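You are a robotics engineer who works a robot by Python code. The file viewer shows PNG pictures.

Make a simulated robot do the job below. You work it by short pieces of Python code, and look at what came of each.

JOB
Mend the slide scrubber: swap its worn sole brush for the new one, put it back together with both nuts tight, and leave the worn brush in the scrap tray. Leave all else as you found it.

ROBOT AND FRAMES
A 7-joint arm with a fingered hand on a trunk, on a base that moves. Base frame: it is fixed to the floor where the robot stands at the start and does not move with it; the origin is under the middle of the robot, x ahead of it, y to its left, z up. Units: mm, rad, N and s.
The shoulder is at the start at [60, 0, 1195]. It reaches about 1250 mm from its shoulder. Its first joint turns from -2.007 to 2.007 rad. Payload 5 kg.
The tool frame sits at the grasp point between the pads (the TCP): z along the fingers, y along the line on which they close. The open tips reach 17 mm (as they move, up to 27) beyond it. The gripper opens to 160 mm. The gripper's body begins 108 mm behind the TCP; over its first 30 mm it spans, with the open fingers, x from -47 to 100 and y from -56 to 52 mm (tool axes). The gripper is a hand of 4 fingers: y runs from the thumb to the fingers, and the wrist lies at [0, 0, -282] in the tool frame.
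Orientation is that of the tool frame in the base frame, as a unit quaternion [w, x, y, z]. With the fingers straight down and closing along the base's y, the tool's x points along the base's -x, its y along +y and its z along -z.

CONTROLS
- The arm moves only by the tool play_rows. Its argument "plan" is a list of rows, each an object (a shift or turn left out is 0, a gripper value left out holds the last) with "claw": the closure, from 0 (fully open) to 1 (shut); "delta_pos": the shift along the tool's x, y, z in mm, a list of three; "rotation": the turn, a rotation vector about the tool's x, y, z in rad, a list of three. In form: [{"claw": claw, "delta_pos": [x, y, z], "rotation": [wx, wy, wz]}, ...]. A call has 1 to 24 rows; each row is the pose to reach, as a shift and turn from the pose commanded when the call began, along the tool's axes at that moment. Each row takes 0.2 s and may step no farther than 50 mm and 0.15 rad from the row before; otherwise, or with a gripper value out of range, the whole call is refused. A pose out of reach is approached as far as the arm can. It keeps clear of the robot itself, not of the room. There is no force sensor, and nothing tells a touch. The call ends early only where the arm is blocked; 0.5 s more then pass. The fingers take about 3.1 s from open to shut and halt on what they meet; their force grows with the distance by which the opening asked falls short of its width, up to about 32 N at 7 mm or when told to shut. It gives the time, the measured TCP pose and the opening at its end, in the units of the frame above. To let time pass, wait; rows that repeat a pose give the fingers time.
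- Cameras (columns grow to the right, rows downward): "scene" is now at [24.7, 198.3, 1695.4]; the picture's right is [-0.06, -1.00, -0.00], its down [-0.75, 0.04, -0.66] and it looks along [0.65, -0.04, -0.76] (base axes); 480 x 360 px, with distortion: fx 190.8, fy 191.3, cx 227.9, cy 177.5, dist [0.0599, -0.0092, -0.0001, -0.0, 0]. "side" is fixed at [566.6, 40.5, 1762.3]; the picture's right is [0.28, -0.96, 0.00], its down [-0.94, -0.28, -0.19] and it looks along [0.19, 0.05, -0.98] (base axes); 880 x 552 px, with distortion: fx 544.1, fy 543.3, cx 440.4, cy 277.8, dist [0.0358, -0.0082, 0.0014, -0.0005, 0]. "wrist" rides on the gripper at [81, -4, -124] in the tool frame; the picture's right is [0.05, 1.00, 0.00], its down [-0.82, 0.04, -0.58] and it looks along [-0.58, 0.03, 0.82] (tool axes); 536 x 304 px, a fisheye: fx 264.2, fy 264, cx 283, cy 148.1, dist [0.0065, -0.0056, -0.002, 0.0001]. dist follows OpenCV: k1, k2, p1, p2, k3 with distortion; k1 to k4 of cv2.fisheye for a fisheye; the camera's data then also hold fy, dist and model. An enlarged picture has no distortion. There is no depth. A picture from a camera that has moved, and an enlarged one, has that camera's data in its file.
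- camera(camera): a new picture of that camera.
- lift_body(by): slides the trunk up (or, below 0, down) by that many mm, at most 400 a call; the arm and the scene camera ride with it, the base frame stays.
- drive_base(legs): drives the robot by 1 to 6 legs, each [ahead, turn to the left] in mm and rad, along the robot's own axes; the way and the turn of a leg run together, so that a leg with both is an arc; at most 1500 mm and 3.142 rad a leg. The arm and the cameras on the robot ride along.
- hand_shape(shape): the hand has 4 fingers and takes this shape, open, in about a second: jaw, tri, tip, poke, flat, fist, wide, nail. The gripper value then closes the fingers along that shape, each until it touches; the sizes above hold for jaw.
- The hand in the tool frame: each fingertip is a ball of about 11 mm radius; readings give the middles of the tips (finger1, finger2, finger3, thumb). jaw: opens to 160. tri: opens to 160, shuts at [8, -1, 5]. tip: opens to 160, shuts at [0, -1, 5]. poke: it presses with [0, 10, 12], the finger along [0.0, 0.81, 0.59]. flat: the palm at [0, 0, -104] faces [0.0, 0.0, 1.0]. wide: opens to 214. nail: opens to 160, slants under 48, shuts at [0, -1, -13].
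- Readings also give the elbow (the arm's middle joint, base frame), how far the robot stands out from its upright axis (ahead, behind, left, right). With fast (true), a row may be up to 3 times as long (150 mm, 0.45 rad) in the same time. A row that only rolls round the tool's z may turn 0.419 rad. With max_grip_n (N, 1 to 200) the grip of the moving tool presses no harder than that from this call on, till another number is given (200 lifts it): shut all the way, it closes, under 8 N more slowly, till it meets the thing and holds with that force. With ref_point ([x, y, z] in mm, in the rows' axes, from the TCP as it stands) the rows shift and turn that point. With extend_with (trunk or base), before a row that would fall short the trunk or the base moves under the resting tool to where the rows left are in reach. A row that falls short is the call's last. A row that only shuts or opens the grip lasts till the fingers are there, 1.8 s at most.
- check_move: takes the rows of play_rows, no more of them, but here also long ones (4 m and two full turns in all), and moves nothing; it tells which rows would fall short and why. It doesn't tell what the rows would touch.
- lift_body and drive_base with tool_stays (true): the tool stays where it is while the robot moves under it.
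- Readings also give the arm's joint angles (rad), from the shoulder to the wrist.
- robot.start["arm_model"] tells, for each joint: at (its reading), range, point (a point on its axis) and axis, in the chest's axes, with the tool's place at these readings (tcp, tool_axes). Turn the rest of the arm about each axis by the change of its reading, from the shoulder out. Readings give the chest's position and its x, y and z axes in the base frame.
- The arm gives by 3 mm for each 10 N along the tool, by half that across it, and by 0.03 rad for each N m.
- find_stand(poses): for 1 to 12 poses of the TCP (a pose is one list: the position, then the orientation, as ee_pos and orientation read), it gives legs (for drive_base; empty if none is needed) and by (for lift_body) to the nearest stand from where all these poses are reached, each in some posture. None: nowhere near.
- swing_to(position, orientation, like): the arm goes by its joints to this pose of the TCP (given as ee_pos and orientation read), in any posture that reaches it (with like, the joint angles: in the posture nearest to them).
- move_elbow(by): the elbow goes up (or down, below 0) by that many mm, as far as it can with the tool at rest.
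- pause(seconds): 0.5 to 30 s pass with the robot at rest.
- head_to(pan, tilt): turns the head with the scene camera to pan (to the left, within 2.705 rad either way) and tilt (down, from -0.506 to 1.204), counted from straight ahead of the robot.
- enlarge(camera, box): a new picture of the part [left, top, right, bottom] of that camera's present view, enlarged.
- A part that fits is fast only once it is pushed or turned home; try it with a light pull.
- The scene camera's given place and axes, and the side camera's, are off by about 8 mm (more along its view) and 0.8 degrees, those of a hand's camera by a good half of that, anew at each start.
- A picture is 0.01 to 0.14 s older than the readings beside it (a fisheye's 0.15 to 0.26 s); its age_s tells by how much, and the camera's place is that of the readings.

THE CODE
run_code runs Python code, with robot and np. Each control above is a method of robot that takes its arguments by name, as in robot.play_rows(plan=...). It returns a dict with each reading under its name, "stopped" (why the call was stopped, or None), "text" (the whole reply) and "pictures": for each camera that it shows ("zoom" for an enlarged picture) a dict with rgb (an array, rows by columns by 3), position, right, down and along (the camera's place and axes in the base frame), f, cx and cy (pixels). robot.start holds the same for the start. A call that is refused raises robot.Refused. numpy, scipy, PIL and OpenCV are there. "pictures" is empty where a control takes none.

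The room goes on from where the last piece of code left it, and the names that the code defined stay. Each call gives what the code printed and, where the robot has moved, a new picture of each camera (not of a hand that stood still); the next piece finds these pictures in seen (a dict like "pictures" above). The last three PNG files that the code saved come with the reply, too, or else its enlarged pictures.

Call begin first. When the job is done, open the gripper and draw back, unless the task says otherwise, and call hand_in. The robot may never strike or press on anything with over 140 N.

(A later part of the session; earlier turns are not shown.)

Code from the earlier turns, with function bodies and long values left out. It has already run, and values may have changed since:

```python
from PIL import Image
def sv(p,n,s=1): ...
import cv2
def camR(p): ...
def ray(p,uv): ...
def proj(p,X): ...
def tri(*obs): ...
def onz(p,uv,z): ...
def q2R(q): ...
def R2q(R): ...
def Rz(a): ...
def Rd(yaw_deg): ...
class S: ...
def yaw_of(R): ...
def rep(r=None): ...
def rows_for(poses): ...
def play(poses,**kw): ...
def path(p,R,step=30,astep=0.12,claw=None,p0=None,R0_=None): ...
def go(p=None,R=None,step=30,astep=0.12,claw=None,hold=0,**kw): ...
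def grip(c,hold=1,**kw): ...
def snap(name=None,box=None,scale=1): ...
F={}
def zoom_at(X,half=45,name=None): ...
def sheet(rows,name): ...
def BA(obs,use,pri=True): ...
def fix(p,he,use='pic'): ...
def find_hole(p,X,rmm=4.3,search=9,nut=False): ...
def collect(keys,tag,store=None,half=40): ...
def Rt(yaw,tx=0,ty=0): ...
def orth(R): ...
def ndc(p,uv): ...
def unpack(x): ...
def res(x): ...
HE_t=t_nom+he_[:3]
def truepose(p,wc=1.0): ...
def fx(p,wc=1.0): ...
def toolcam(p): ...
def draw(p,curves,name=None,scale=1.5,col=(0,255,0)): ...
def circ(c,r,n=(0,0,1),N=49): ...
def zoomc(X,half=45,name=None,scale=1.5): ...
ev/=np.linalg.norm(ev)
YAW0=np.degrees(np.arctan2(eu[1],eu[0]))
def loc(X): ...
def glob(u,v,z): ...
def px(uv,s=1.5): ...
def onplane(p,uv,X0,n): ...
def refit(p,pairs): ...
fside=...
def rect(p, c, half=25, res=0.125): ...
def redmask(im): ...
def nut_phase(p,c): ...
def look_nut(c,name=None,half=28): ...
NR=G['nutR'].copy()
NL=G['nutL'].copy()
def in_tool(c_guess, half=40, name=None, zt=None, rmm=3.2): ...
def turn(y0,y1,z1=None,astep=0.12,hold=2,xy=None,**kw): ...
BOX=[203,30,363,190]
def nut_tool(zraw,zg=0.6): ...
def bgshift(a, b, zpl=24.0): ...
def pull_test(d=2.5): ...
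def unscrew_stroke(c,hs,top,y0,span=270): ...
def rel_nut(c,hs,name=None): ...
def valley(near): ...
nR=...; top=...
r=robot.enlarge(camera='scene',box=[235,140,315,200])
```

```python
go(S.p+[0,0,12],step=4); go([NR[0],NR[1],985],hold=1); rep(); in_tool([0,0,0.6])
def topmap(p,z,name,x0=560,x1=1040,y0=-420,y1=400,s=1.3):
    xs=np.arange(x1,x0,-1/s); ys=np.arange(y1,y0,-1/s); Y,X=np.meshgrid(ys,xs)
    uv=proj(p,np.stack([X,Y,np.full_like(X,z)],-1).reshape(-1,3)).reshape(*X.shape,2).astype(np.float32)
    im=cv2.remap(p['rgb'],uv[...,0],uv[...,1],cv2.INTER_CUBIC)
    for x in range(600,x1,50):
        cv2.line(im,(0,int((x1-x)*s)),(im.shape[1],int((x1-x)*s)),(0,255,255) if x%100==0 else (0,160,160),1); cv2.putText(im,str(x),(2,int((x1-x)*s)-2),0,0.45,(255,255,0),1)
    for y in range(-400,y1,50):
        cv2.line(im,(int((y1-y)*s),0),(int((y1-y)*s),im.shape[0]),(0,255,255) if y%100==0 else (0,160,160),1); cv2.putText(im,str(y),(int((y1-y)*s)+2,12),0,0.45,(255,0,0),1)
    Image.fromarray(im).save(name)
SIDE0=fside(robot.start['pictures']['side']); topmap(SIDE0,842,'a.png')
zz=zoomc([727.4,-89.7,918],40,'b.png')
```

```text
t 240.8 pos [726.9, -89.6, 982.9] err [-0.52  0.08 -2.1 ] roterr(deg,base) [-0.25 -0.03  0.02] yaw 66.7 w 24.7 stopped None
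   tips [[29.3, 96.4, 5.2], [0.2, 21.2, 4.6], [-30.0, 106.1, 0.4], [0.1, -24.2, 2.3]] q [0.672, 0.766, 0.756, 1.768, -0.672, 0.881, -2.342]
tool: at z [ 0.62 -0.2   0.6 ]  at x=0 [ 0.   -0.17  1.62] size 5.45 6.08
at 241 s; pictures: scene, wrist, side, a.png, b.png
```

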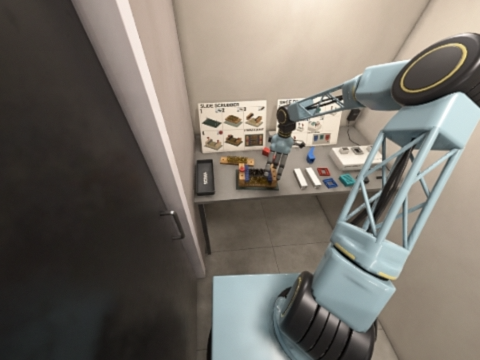

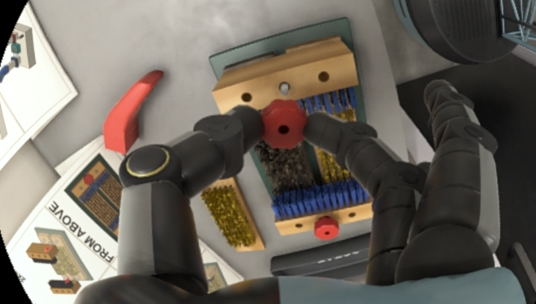

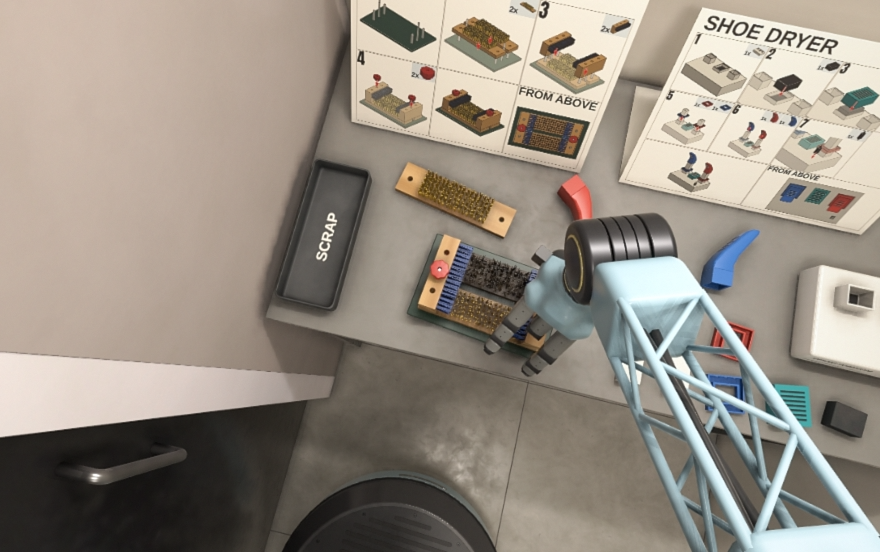

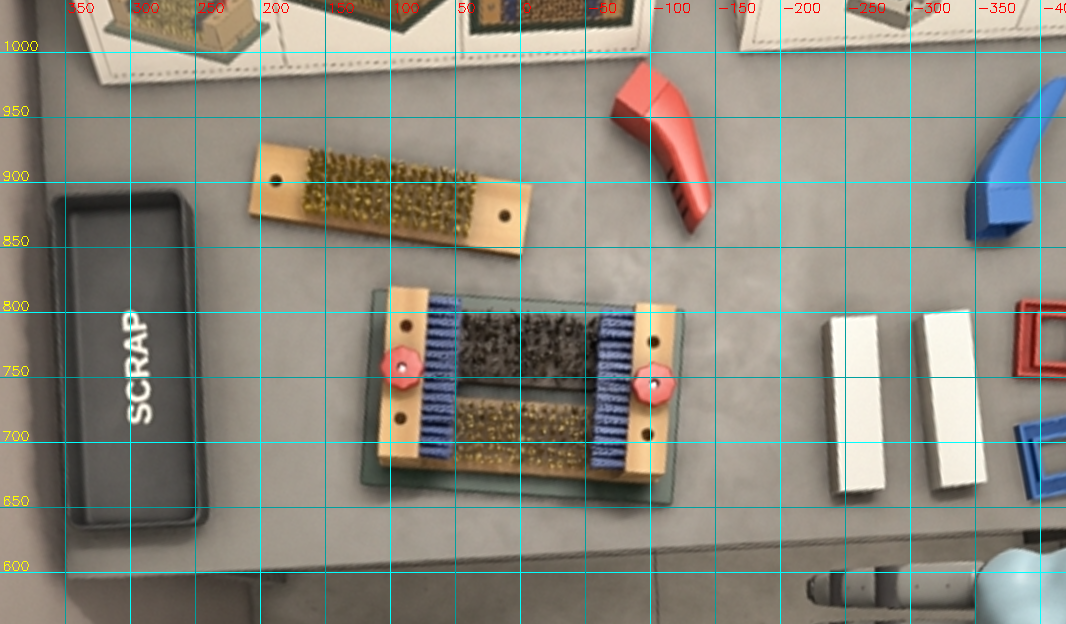

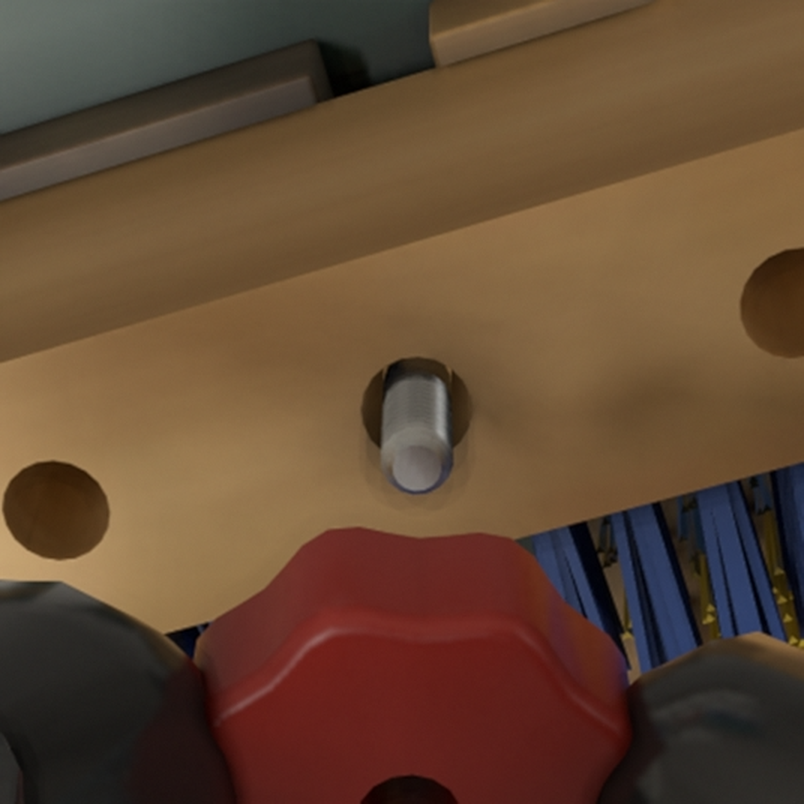

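```python
dd=onz(zz,px((416,410)),914.5)-np.array([NR[0],NR[1],914.5]); o,dr=ray(zz,px((416,467))); o=o-dd; t=((NR[:2]-o[:2])@dr[:2])/(dr[:2]@dr[:2]); print('stud top',o+dr*t,dd)
PNR=np.array([660,-180.])
go([PNR[0],PNR[1],985],Rd(88)); S.yaw=88; go([PNR[0],PNR[1],880],step=20,hold=2); rep(); a=fx(snap('a.png',[133,0,433,200],1.4))
r=robot.enlarge(camera='scene',box=[255,150,335,210]); sv(r['pictures']['zoom'],'b.png',1.6)
```

```text
stud top [727.43 -89.68 926.51] [-0.58  0.65  0.  ]
t 244.2 pos [659.7, -178.7, 879.8] err [-0.3  1.3 -0.2] roterr(deg,base) [-0.08  0.24 -0.11] yaw 87.9 w 24.7 stopped None
   tips [[29.3, 96.4, 5.2], [0.2, 21.2, 4.6], [-30.0, 106.1, 0.4], [0.1, -24.2, 2.3]] q [0.836, 0.873, 0.721, 1.908, -0.881, 0.716, -2.684]
at 244 s; pictures: scene, wrist, side, a.png, b.png
```

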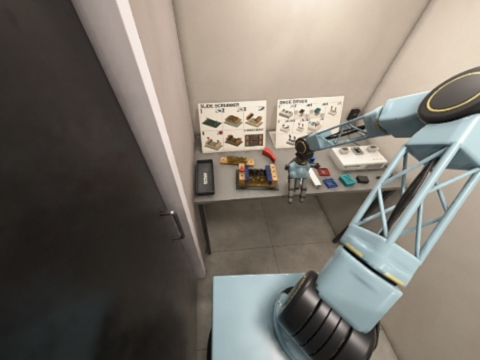

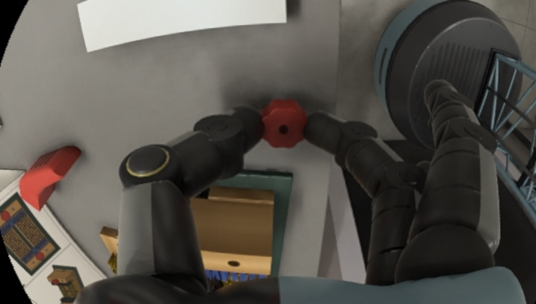

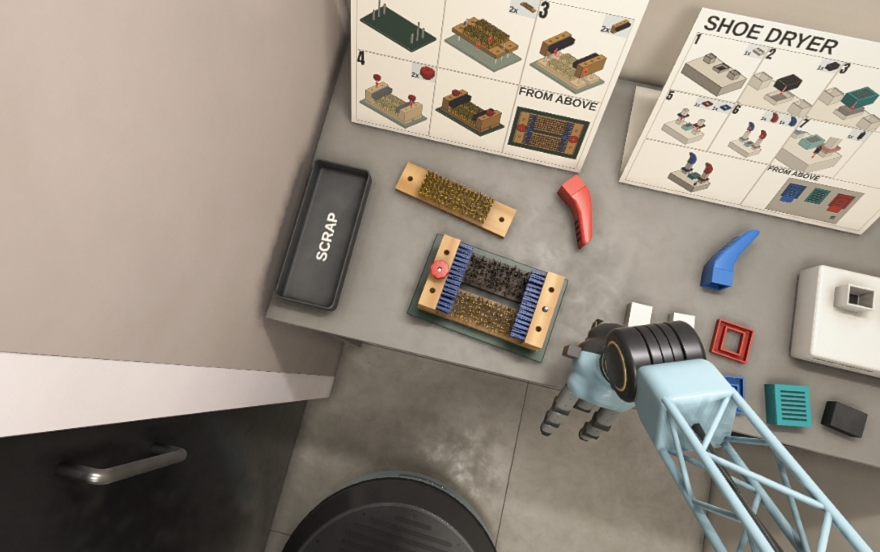

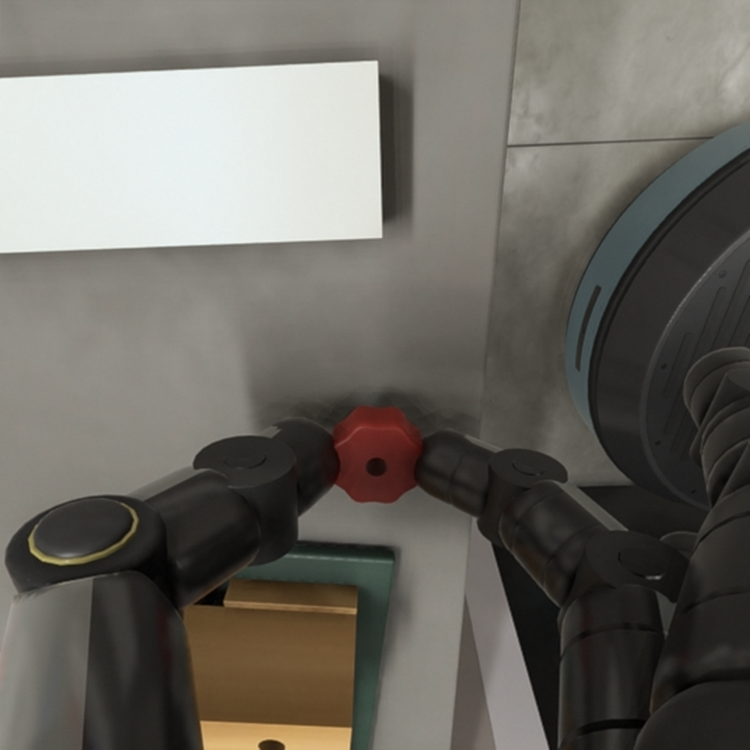

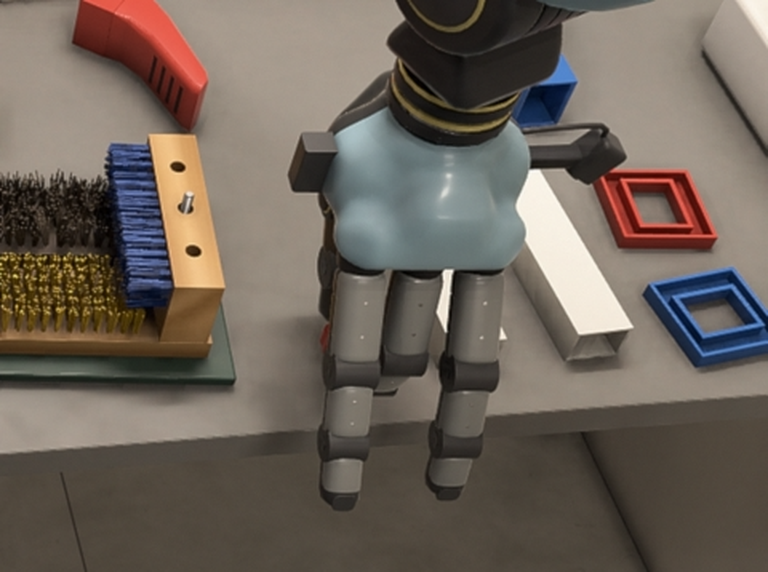

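```python
b=zoomc(glob(-50,-110,858),36,'a.png')
```

```text
at 244 s; pictures: a.png
```

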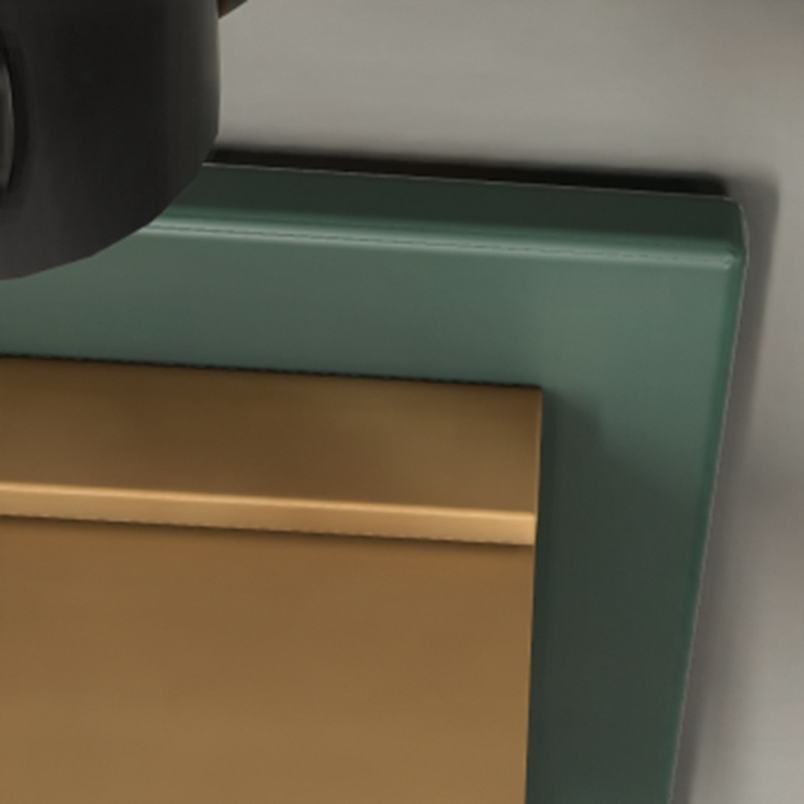

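```python
Xa=onz(b,px((400,540)),864.5); print(loc(Xa)); Xb=onz(b,px((400,508)),864.5); print(loc(Xb)); Xc=onplane(b,px((400,382)),Xb,ev); print(loc(Xc))
Xd=onz(b,px((400,234)),Xc[2]); print(loc(Xd)); print(loc(onplane(b,px((400,175)),Xd,ev)))
```

```text
[ -49.73 -100.64  864.5 ]
[ -49.61 -104.14  864.5 ]
[ -48.69 -104.14  851.21]
[ -48.16 -119.72  851.21]
[ -47.69 -119.72  844.37]
at 244 s; pictures: none, as the robot has not moved
```

```python
go([PNR[0],PNR[1],864],step=6,hold=2); in_tool([0,0,1.6]); go([PNR[0],PNR[1],860.5],step=2,hold=2); rep(); in_tool([0,0,1.6])
grip(0.72,2); in_tool([0,0,1.6]); go([PNR[0],PNR[1],900],step=10,hold=2); o1=look_nut([PNR[0],PNR[1],859.5],'a.png')
go([PNR[0],PNR[1],990],step=30); go([700,-50,1000],Rd(0),astep=0.14); go([NL[0],NL[1],990],Rd(-160),astep=0.14); go([NL[0],NL[1],960],hold=2); S.yaw=-160; rep(); X=rel_nut(NL,['hLn','hLf'],'b.png')
```

```text
tool: at z [-0.08 -0.17  1.6 ]  at x=0 [ 0.   -0.17  1.47] size 5.73 6.22
t 246.2 pos [659.7, -179.9, 861.9] err [-0.3  0.1  1.4] roterr(deg,base) [-0.08  0.08 -0.11] yaw 87.9 w 24.7 stopped None
   tips [[29.3, 96.4, 5.2], [0.2, 21.2, 4.6], [-30.0, 106.1, 0.4], [0.1, -24.2, 2.3]] q [0.822, 0.897, 0.695, 1.904, -0.904, 0.691, -2.669]
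tool: at z [-0.13 -0.18  1.6 ]  at x=0 [ 0.   -0.19  1.39] size 5.71 6.21
tool: at z [-0.23 -0.27  1.6 ]  at x=0 [ 0.   -0.29  1.22] size 5.79 6.22
nut: on axis [ 660.19 -180.    857.73]  at z [ 660.21 -180.84  859.5 ] lobe phase 20.4 amp 0.66 r 14.3
t 258.5 pos [738.0, 85.4, 959.6] err [-0.91 -0.19 -0.4 ] roterr(deg,base) [ 0.21  0.15 -0.08] yaw -160.1 w 46.5 stopped None
   tips [[30.5, 122.5, -12.7], [-0.4, 32.8, 5.1], [-29.6, 122.7, -12.5], [-0.1, -35.6, 4.2]] q [-0.248, 0.681, -0.166, 1.742, 0.159, 0.733, 1.222]
nut top [738.91  85.59 932.61] phase 0.5 0.57 14.6 holes off [array([-1.16, -0.68]), array([-0.97, -0.88])]
at 258 s; pictures: scene, wrist, side, a.png, b.png
```

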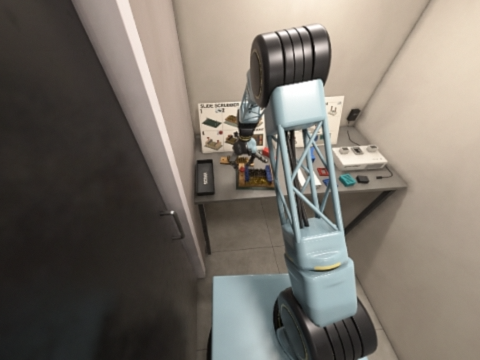

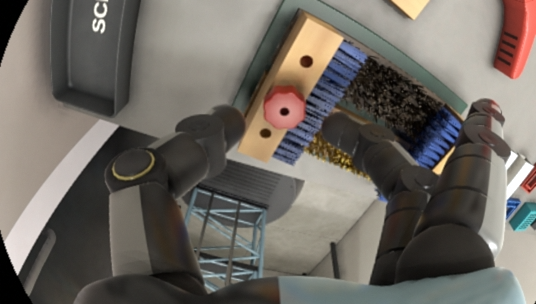

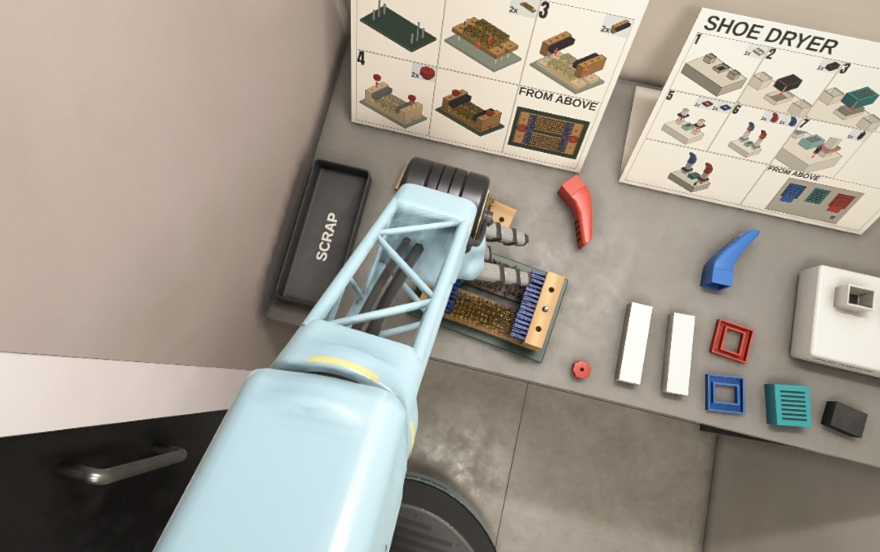

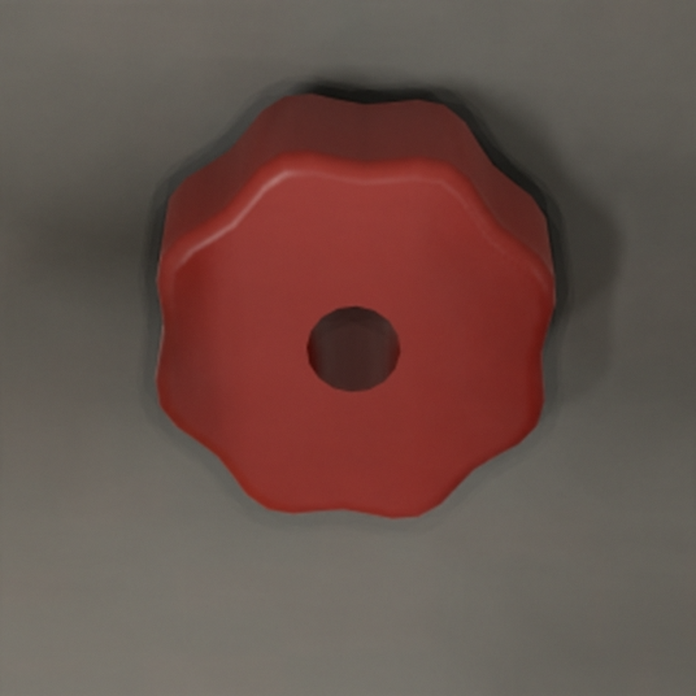

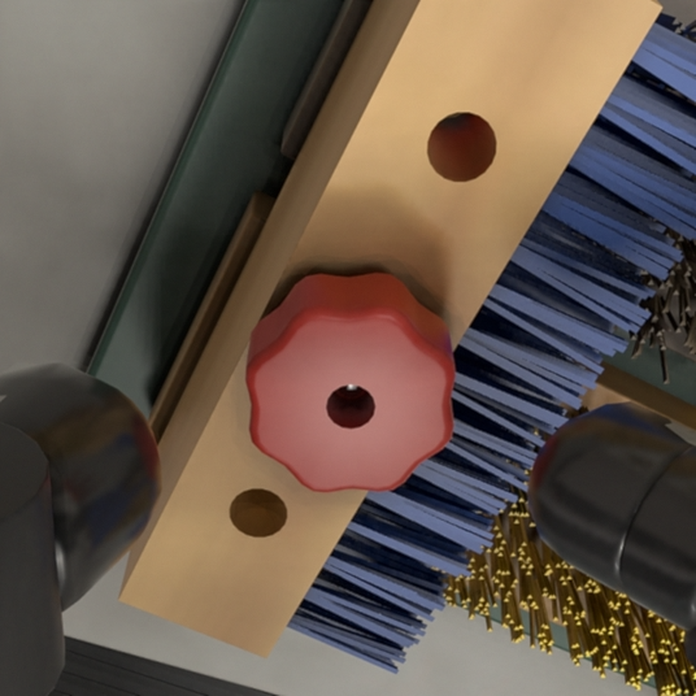

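```python
def bgshift(a,b,zpl=24.):
    ta=toolcam(a); ga=cv2.cvtColor(a['rgb'],cv2.COLOR_RGB2GRAY); gb=cv2.cvtColor(b['rgb'],cv2.COLOR_RGB2GRAY)
    f=a['rgb'].astype(int); m=(f[...,2]>f[...,0]+18).astype(np.uint8); m=cv2.morphologyEx(m,cv2.MORPH_CLOSE,np.ones((9,9),np.uint8)); m=cv2.erode(m,np.ones((21,21),np.uint8))
    c=cv2.goodFeaturesToTrack(ga,80,0.03,8,mask=m)
    if c is None or len(c)<8:
        m=np.zeros_like(m); m[5:190,5:-5]=1; zpl=zpl+25; c=cv2.goodFeaturesToTrack(ga,80,0.03,8,mask=m)
    c2,st,_=cv2.calcOpticalFlowPyrLK(ga,gb,c,None,winSize=(25,25),maxLevel=2); out=[]
    for p,q,s_ in zip(c[:,0],c2[:,0],st[:,0]):
        if not s_: continue
        X=onz(ta,p,zpl); J=proj(ta,X+[0,0,1])[0]-proj(ta,X)[0]; out.append((q-p)@J/(J@J))
    return float(np.median(out))
go([NL[0],NL[1],945],step=8)
top=933.2; nL=0
for i in range(2):
    y0=valley(-200); turn(S.yaw,y0,hold=0) if abs(y0-S.yaw)>0.1 else None
    if i==0: go([NL[0],NL[1],top+1],step=5,hold=1); in_tool([0,0,1])
    X=unscrew_stroke(NL,['hLn','hLf'],top,y0); nL+=1
    if X is None: break
    top=X[2]
print(nL); rep()
```

```text
tool: at z [ 0.72 -0.12  1.  ]  at x=0 [ 0.   -0.08  2.17] size 5.23 6.40
   pull: hand rose 0.42, nut rose 0.01 w 24.6
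nut top [738.91  85.58 933.9 ] phase 0.5 0.63 14.5 holes off [array([-0.24,  0.11]), array([-0.23, -0.  ])]
   pull: hand rose 0.63, nut rose 0.23 w 23.6
nut top [738.88  85.49 934.24] phase 44.6 0.65 14.7 holes off [array([0.21, 0.14]), array([0.05, 0.08])]
2
t 298.6 pos [738.4, 85.6, 935.7] err [-0.51  0.01 -0.2 ] roterr(deg,base) [0.16 0.2  0.36] yaw 158.3 w 46.2 stopped None
   tips [[29.7, 122.6, -12.7], [0.2, 32.7, 6.2], [-29.6, 125.5, -14.4], [0.2, -35.2, 3.4]] q [-0.358, 0.735, -0.319, 1.744, 0.33, 0.721, 1.815]
at 299 s; pictures: scene, wrist, side, a.png
```

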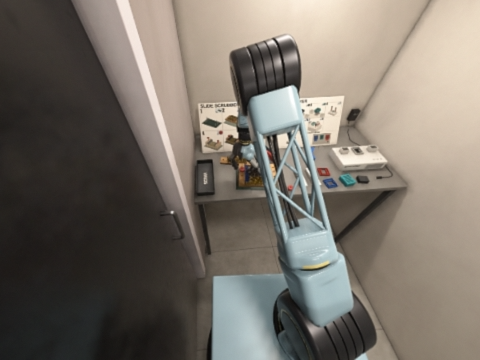

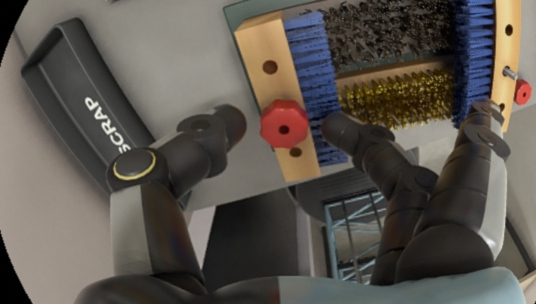

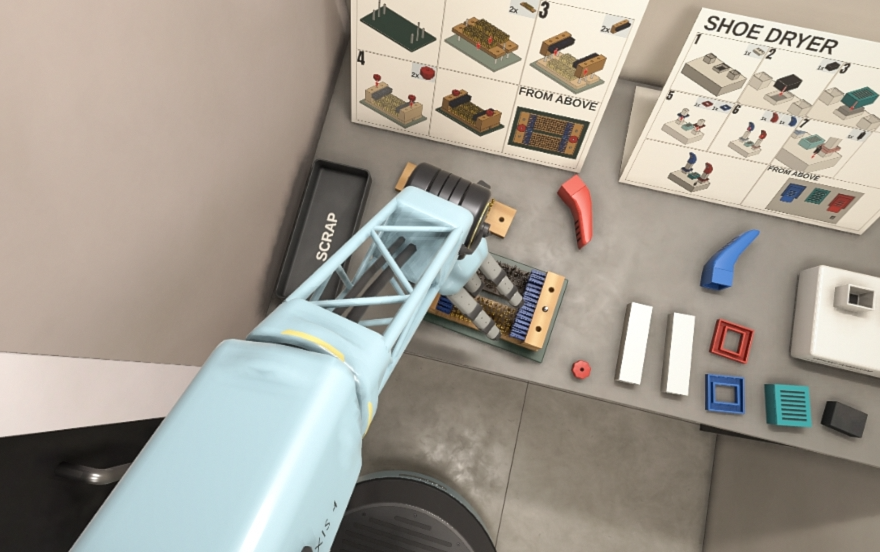

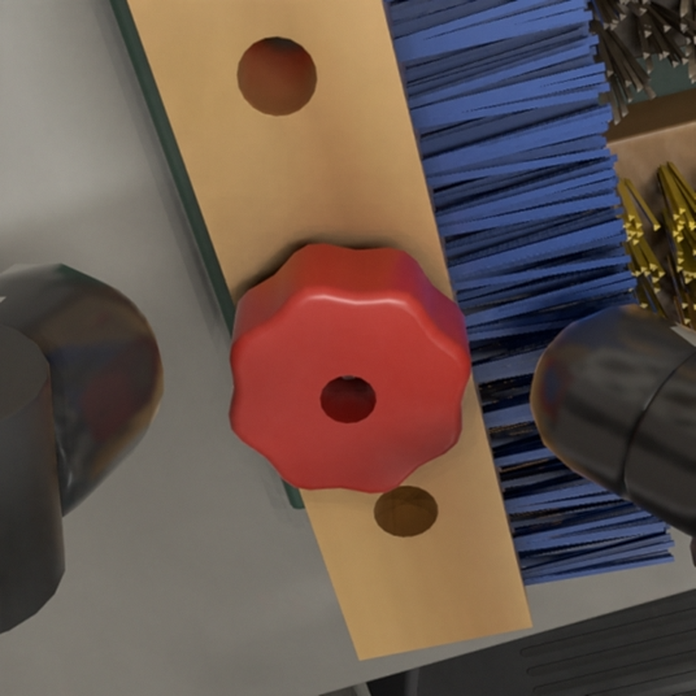

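```python
for i in range(7):
    y0=valley(-200); turn(S.yaw,y0,hold=0) if abs(y0-S.yaw)>0.1 else None
    X=unscrew_stroke(NL,['hLn','hLf'],top,y0); nL+=1
    if X is None: break
    top=X[2]
print(nL); rep()
if X is None:
    rise,_=pull_test(2.5); snap('a.png',BOX,1.3)
```

```text
pull: hand rose 0.59, nut rose 0.23 w 23.8
nut top [738.93  85.64 935.71] phase 44.3 0.65 14.3 holes off [array([-0.64, -0.34]), array([-0.35, -0.31])]
   pull: hand rose 0.52, nut rose 0.16 w 23.5
nut top [738.92  85.62 936.43] phase 44.0 0.66 14.4 holes off [array([-0.41,  0.25]), array([-0.1,  0.3])]
   pull: hand rose 0.71, nut rose 0.17 w 22.9
nut top [738.95  85.68 937.05] phase 43.8 0.68 14.3 holes off [array([-0.19,  0.56]), array([-0.02,  0.55])]
   pull: hand rose 2.37, nut rose 2.38 w 22.7
6
t 367.5 pos [737.8, 85.3, 940.8] err [-1.11 -0.29 -0.5 ] roterr(deg,base) [-0.19 -0.13  0.06] yaw 66.3 w 22.7 stopped None
   tips [[29.2, 95.2, 4.3], [0.2, 21.0, 6.1], [-30.5, 102.1, 2.9], [0.3, -23.0, 4.3]] q [0.443, 0.881, 0.819, 1.745, -0.815, 0.89, -1.986]
   pull: hand rose 4.27, nut rose 4.35 w 22.7
at 368 s; pictures: scene, wrist, side, a.png
```

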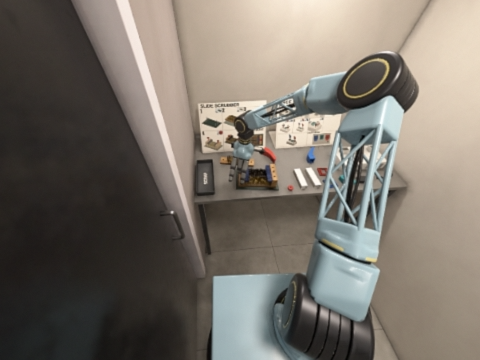

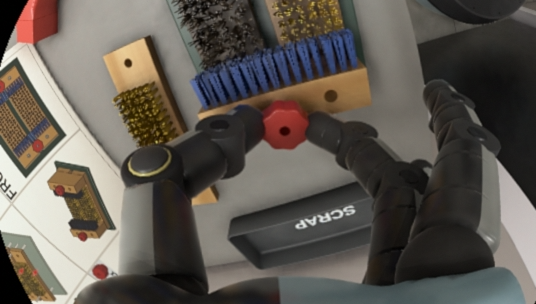

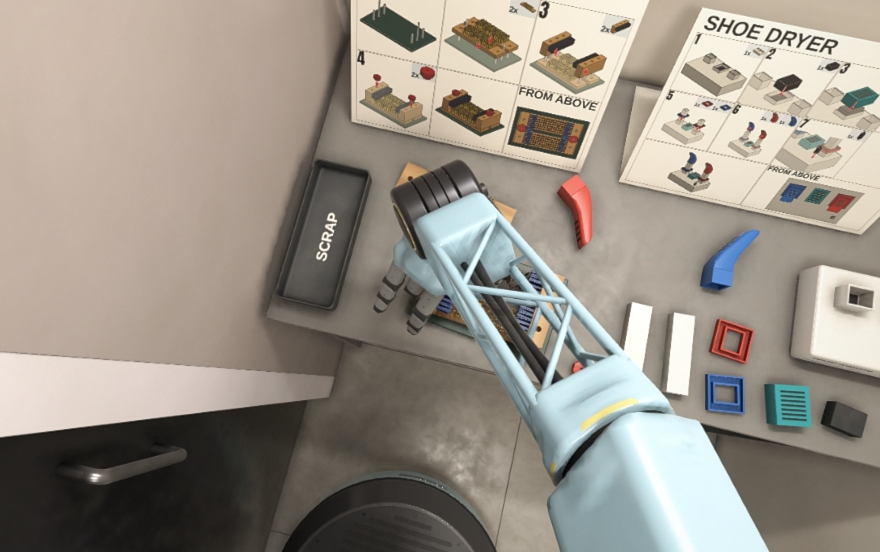

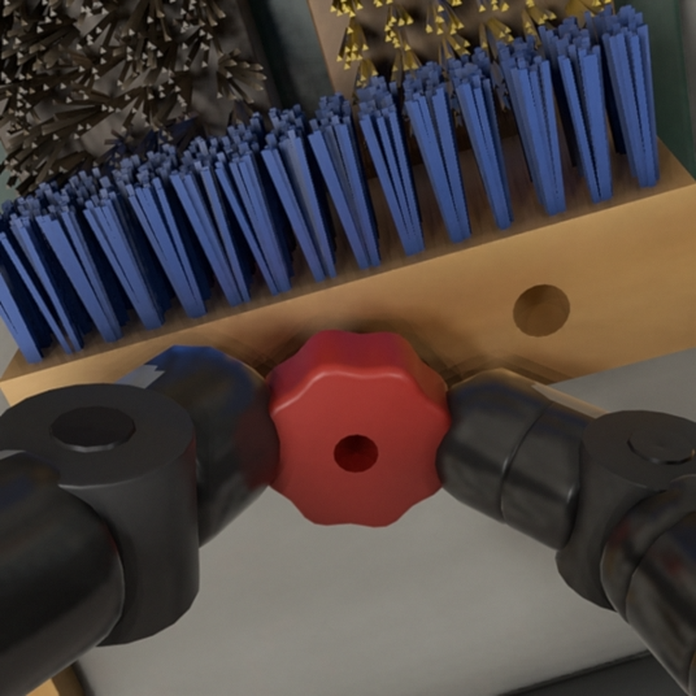

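```python
go(S.p+[0,0,12],step=4); go([NL[0],NL[1],985],hold=1); t=in_tool([0,0,1.6]); zt=t[1][2]
PNL=np.array([648,180.])
go([PNL[0],PNL[1],985],Rd(88)); S.yaw=88; go([PNL[0],PNL[1],880],step=20,hold=2); rep(); snap('b.png',[133,0,433,200],1.2)
go([PNL[0],PNL[1],863],step=6,hold=2); in_tool([0,0,1.6]); go([PNL[0],PNL[1],858.9+zt],step=2,hold=2); rep(); in_tool([0,0,1.6])
grip(0.72,2); in_tool([0,0,1.6]); go([PNL[0],PNL[1],900],step=10,hold=2); o2=look_nut([PNL[0],PNL[1],859.5],'a.png')
go([PNL[0],PNL[1],990],step=30,hold=1)
```

```text
tool: at z [-1.1   0.51  1.6 ]  at x=0 [ 0.    0.44 -0.18] size 5.67 6.51
t 373.1 pos [647.5, 178.2, 879.0] err [-0.5 -1.8 -1. ] roterr(deg,base) [0.08 0.08 0.22] yaw 88.2 w 22.7 stopped None
   tips [[29.2, 95.2, 4.3], [0.2, 21.0, 6.1], [-30.5, 102.1, 2.9], [0.3, -23.0, 4.3]] q [0.326, 0.911, 0.822, 1.941, -0.991, 0.763, -2.019]
tool: at z [-1.14  0.48  1.6 ]  at x=0 [ 0.    0.41 -0.24] size 5.75 6.52
t 375.5 pos [647.6, 180.6, 859.1] err [-0.4   0.6   0.38] roterr(deg,base) [0.08 0.08 0.22] yaw 88.2 w 23.1 stopped None
   tips [[29.2, 95.2, 4.3], [0.2, 21.0, 6.1], [-30.5, 102.1, 2.9], [0.3, -23.0, 4.3]] q [0.305, 0.937, 0.792, 1.934, -1.016, 0.74, -2.0]
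tool: at z [-1.29  0.49  1.6 ]  at x=0 [ 0.    0.4  -0.47] size 5.74 6.54
tool: at z [-2.61 -4.67  1.6 ]  at x=0 [ 0.   -4.67 -2.52] size 5.79 6.61
nut: on axis [650.7  179.97 859.99]  at z [650.7 180.2 859.5] lobe phase 20.6 amp 0.63 r 14.4
at 380 s; pictures: scene, wrist, side, b.png, a.png
```

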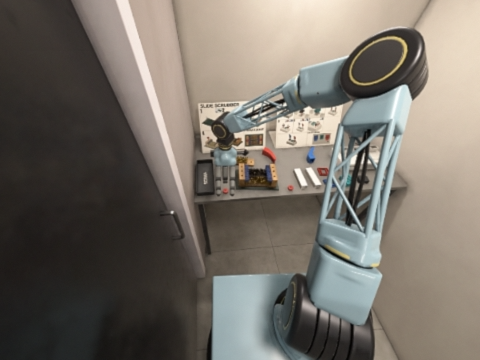

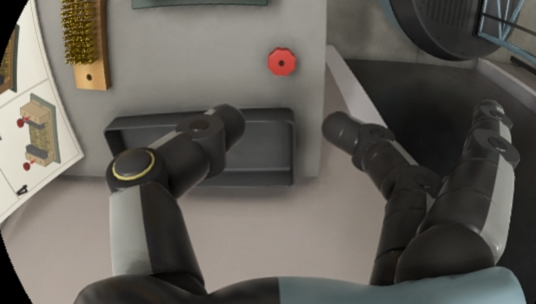

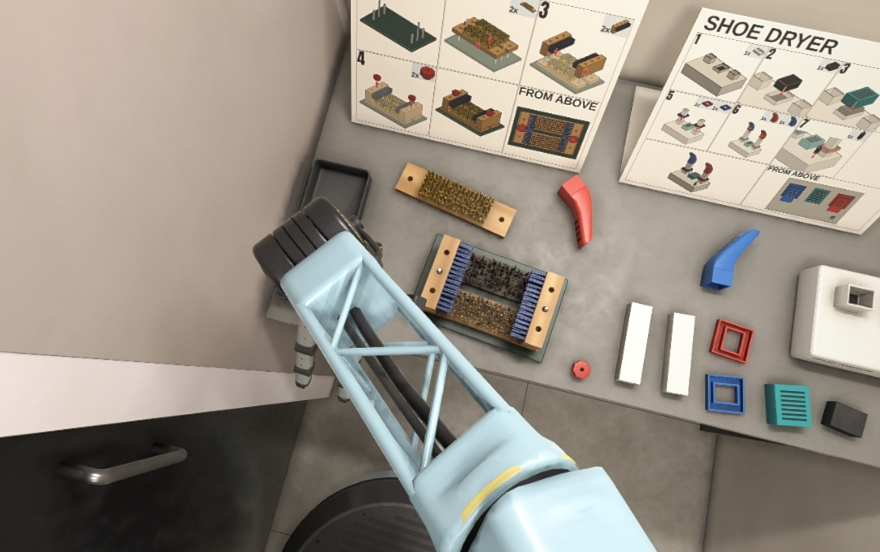

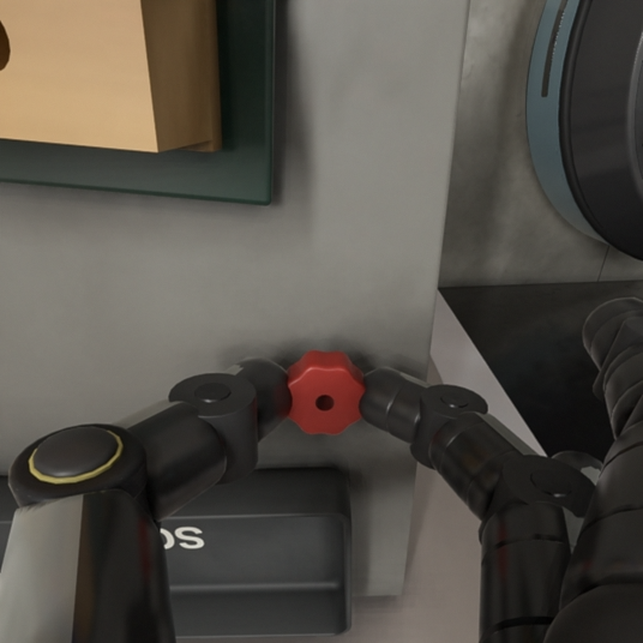

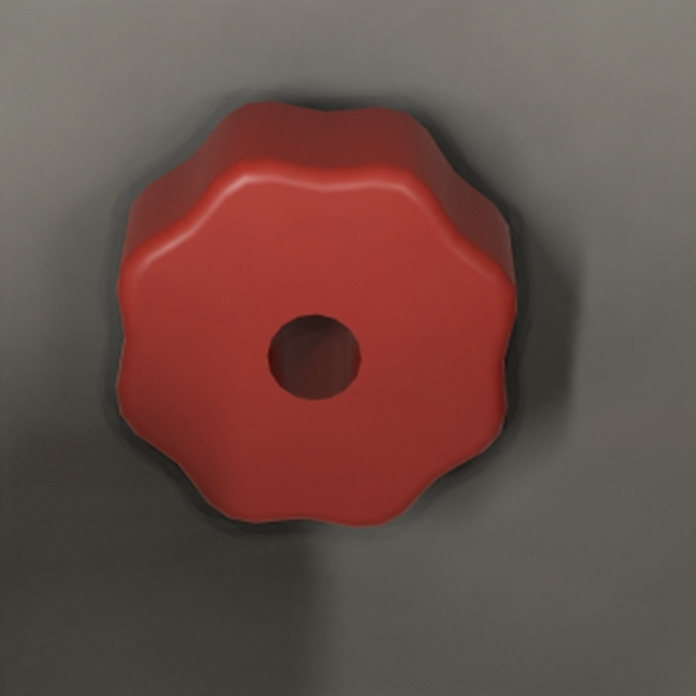

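```python
YB=YAW0+90
def holes_look(pts,z,half=36,rmm=4.3,search=7,name=None):
    out=[];tiles=[]
    for X in pts:
        zz=zoomc(X,half); b=find_hole(zz,X,rmm=rmm,search=search); im=zz['rgb'].copy()
        if b is None: out.append(None)
        else: out.append(onz(zz,b[1],z)); cv2.drawMarker(im,tuple(int(round(t)) for t in b[1]),(0,255,0),0,30,2)
        tiles.append(im)
    if name: Image.fromarray(np.hstack(tiles)).save(name)
    return out
go([NL[0],NL[1],980],Rd(YB),claw=0.12,hold=3); S.yaw=YB
h=holes_look([F['hLn'],F['hLf']],914.5); print([None if a is None else a-F[k] for a,k in zip(h,['hLn','hLf'])]); rep()
go([NL[0],NL[1],930],step=15,hold=1); go([NL[0],NL[1],907.5],step=8,hold=2); rep()
h=holes_look([F['hLn'],F['hLf']],914.5); print([None if a is None else a-F[k] for a,k in zip(h,['hLn','hLf'])])
r=robot.enlarge(camera='scene',box=[200,135,300,210]); sv(r['pictures']['zoom'],'b.png',1.6)
```

```text
[array([-0.39,  0.36, -0.08]), array([-0.49,  0.23, -0.01])]
t 382.4 pos [739.0, 85.2, 981.0] err [ 0.09 -0.39  1.  ] roterr(deg,base) [ 0.08 -0.08  0.33] yaw 86.6 w 140.1 stopped None
   tips [[30.4, 125.8, -14.4], [0.4, 81.0, 5.6], [-30.3, 125.7, -15.2], [0.3, -82.9, 4.1]] q [0.508, 0.869, 0.925, 1.738, -0.829, 0.972, -2.332]
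t 384.6 pos [737.7, 86.3, 906.4] err [-1.21  0.71 -1.1 ] roterr(deg,base) [ 0.08 -0.08  0.33] yaw 86.6 w 140.5 stopped None
   tips [[30.4, 125.8, -14.4], [0.4, 81.0, 5.6], [-30.3, 125.7, -15.2], [0.3, -82.9, 4.1]] q [0.463, 0.955, 0.85, 1.751, -0.916, 0.881, -2.274]
[array([ 0.2 ,  0.35, -0.08]), array([ 0.27,  0.44, -0.01])]
at 385 s; pictures: scene, wrist, side, b.png
```

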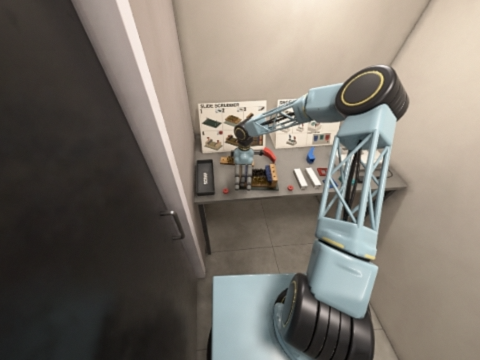

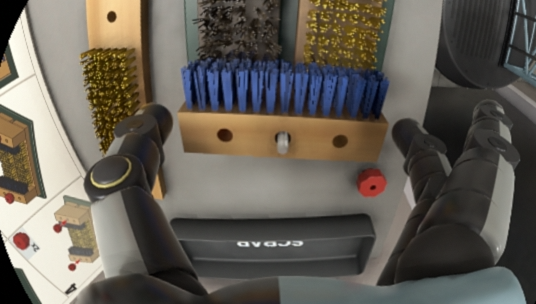

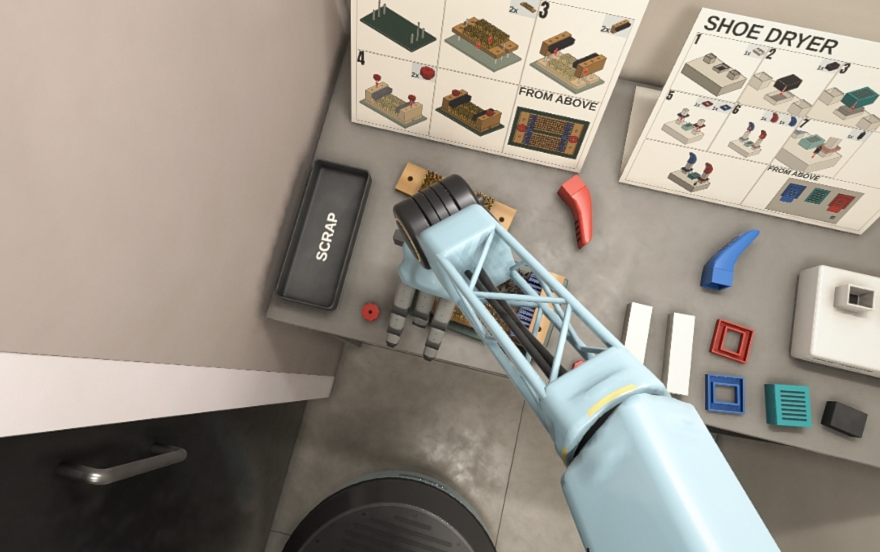

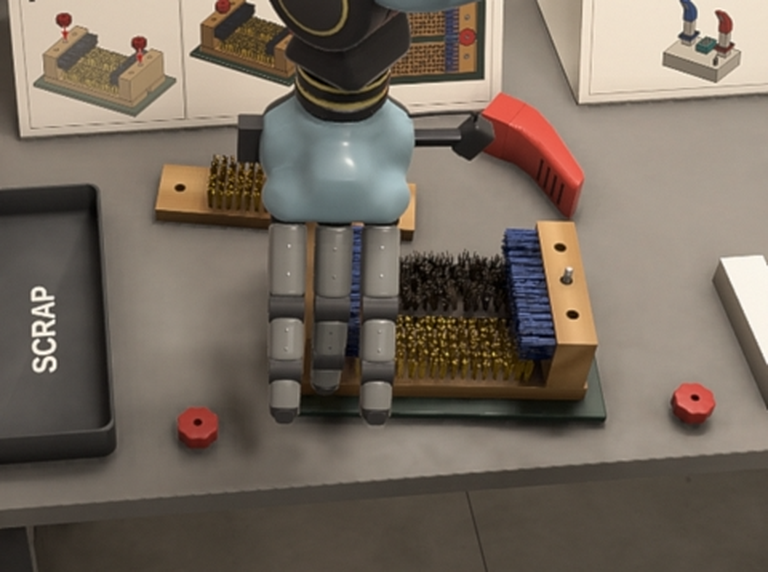

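```python
def tool_holes(guess,half=30,rmm=4.3,name=None,search=8):
    rw=toolcam(snap()); out=[];tiles=[];rays=[]
    for X in guess:
        X=np.array(X,float); uv=proj(rw,X)[0]
        l=int(np.clip(uv[0]-half,0,536-2*half)); t=int(np.clip(uv[1]-half,0,304-2*half))
        z=toolcam(snap(None,[l,t,l+2*half,t+2*half])); b=find_hole(z,X,rmm=rmm,search=search); im=z['rgb'].copy()
        if b is None: out.append(None); rays.append(None)
        else: out.append(onz(z,b[1],X[2])); rays.append(ray(z,b[1])); cv2.drawMarker(im,tuple(int(round(t)) for t in b[1]),(0,255,0),0,30,2)
        tiles.append(im)
    if name: Image.fromarray(np.hstack(tiles)).save(name)
    S.rays=rays
    return out
def block_in_tool(zt=-7,name=None):
    h=tool_holes([[0,32.95,zt],[0,-32.95,zt]],name=name)
    if any(a is None for a in h): print('holes',h); return None
    d=np.linalg.norm(h[0]-h[1]); k=65.9/d; hh=[HE_t+(a-HE_t)*k for a in h]
    print('block holes(tool) at z',h[0],h[1],'sep %.2f'%d,'| scaled',hh[0],hh[1]); return hh
block_in_tool()
grip(1.0,3,max_grip_n=25); rep(); block_in_tool()
go(S.p+[0,0,15],step=3,hold=2); rep(); block_in_tool()
r=robot.enlarge(camera='scene',box=[200,135,300,210]); sv(r['pictures']['zoom'],'b.png',1.6)
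```

```text
block holes(tool) at z [-0.54 32.47 -7.  ] [ -0.26 -33.85  -7.  ] sep 66.32 | scaled [-0.02 32.23 -7.79] [  0.26 -33.67  -7.79]
t 386.7 pos [738.0, 86.0, 906.4] err [-0.91  0.41 -1.1 ] roterr(deg,base) [ 0.07 -0.25  0.33] yaw 86.6 w 112.8 stopped None
   tips [[30.4, 112.3, -4.5], [-0.1, 65.5, 7.3], [-29.7, 112.3, -4.9], [-0.5, -71.3, 4.6]] q [0.464, 0.955, 0.85, 1.751, -0.916, 0.88, -2.274]
block holes(tool) at z [-0.57 31.34 -7.  ] [ -0.32 -34.87  -7.  ] sep 66.21 | scaled [-0.19 31.17 -7.58] [  0.06 -34.73  -7.58]
t 388.3 pos [738.0, 86.7, 921.2] err [-0.91  1.11 -1.3 ] roterr(deg,base) [ 0.08 -0.08  0.24] yaw 86.5 w 119.6 stopped None
   tips [[30.4, 93.8, 4.2], [-0.1, 65.5, 7.3], [-29.9, 94.9, 4.2], [-0.1, -70.6, 4.1]] q [0.473, 0.939, 0.864, 1.751, -0.897, 0.899, -2.286]
block holes(tool) at z [-0.48 31.87 -7.  ] [ -0.68 -34.67  -7.  ] sep 66.54 | scaled [ 0.31 31.52 -8.19] [  0.11 -34.38  -8.19]
at 388 s; pictures: scene, wrist, side, b.png
```

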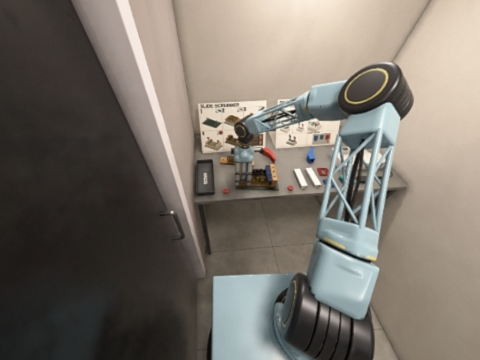

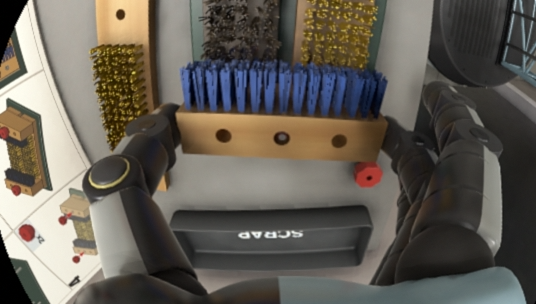

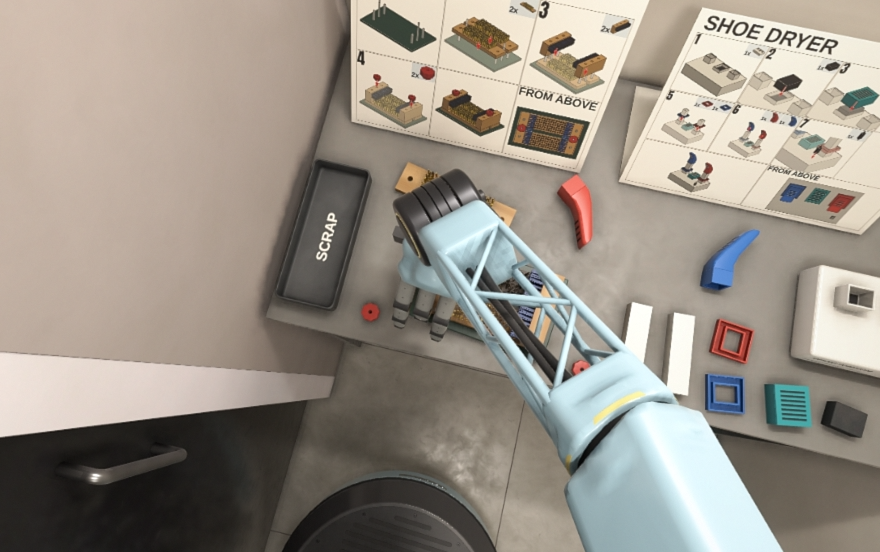

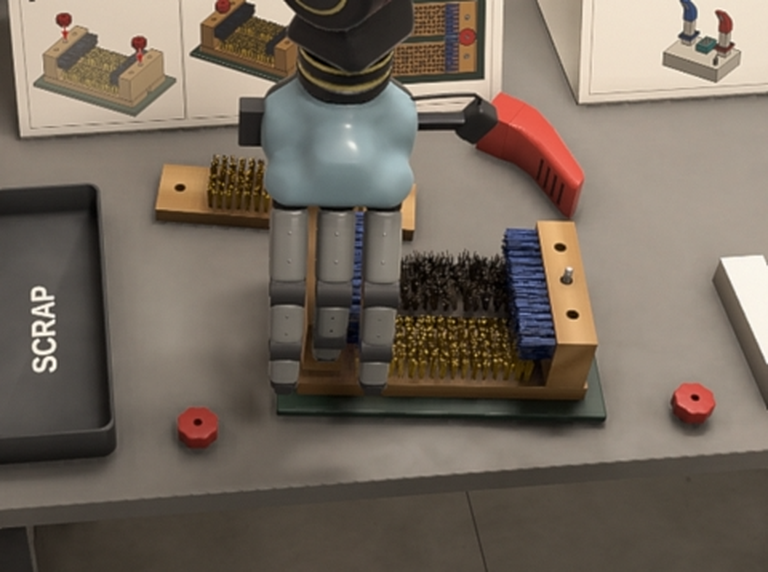

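```python
go([NL[0],NL[1],995],step=5,hold=2); rep(); hh=block_in_tool()
snap('a.png',[133,0,433,200],1.3)
r=robot.enlarge(camera='scene',box=[200,135,300,210]); sv(r['pictures']['zoom'],'b.png',1.6)
```

```text
t 391.8 pos [738.2, 84.6, 993.5] err [-0.71 -0.99 -1.5 ] roterr(deg,base) [ 0.08 -0.08  0.33] yaw 86.6 w 119.6 stopped None
   tips [[30.4, 93.8, 4.2], [-0.2, 65.2, 6.8], [-29.9, 94.9, 4.2], [-0.1, -70.6, 4.1]] q [0.518, 0.859, 0.946, 1.735, -0.822, 0.993, -2.337]
block holes(tool) at z [-0.46 31.81 -7.  ] [ -0.53 -34.74  -7.  ] sep 66.55 | scaled [ 0.35 31.45 -8.22] [  0.28 -34.45  -8.22]
at 392 s; pictures: scene, wrist, side, a.png, b.png
```

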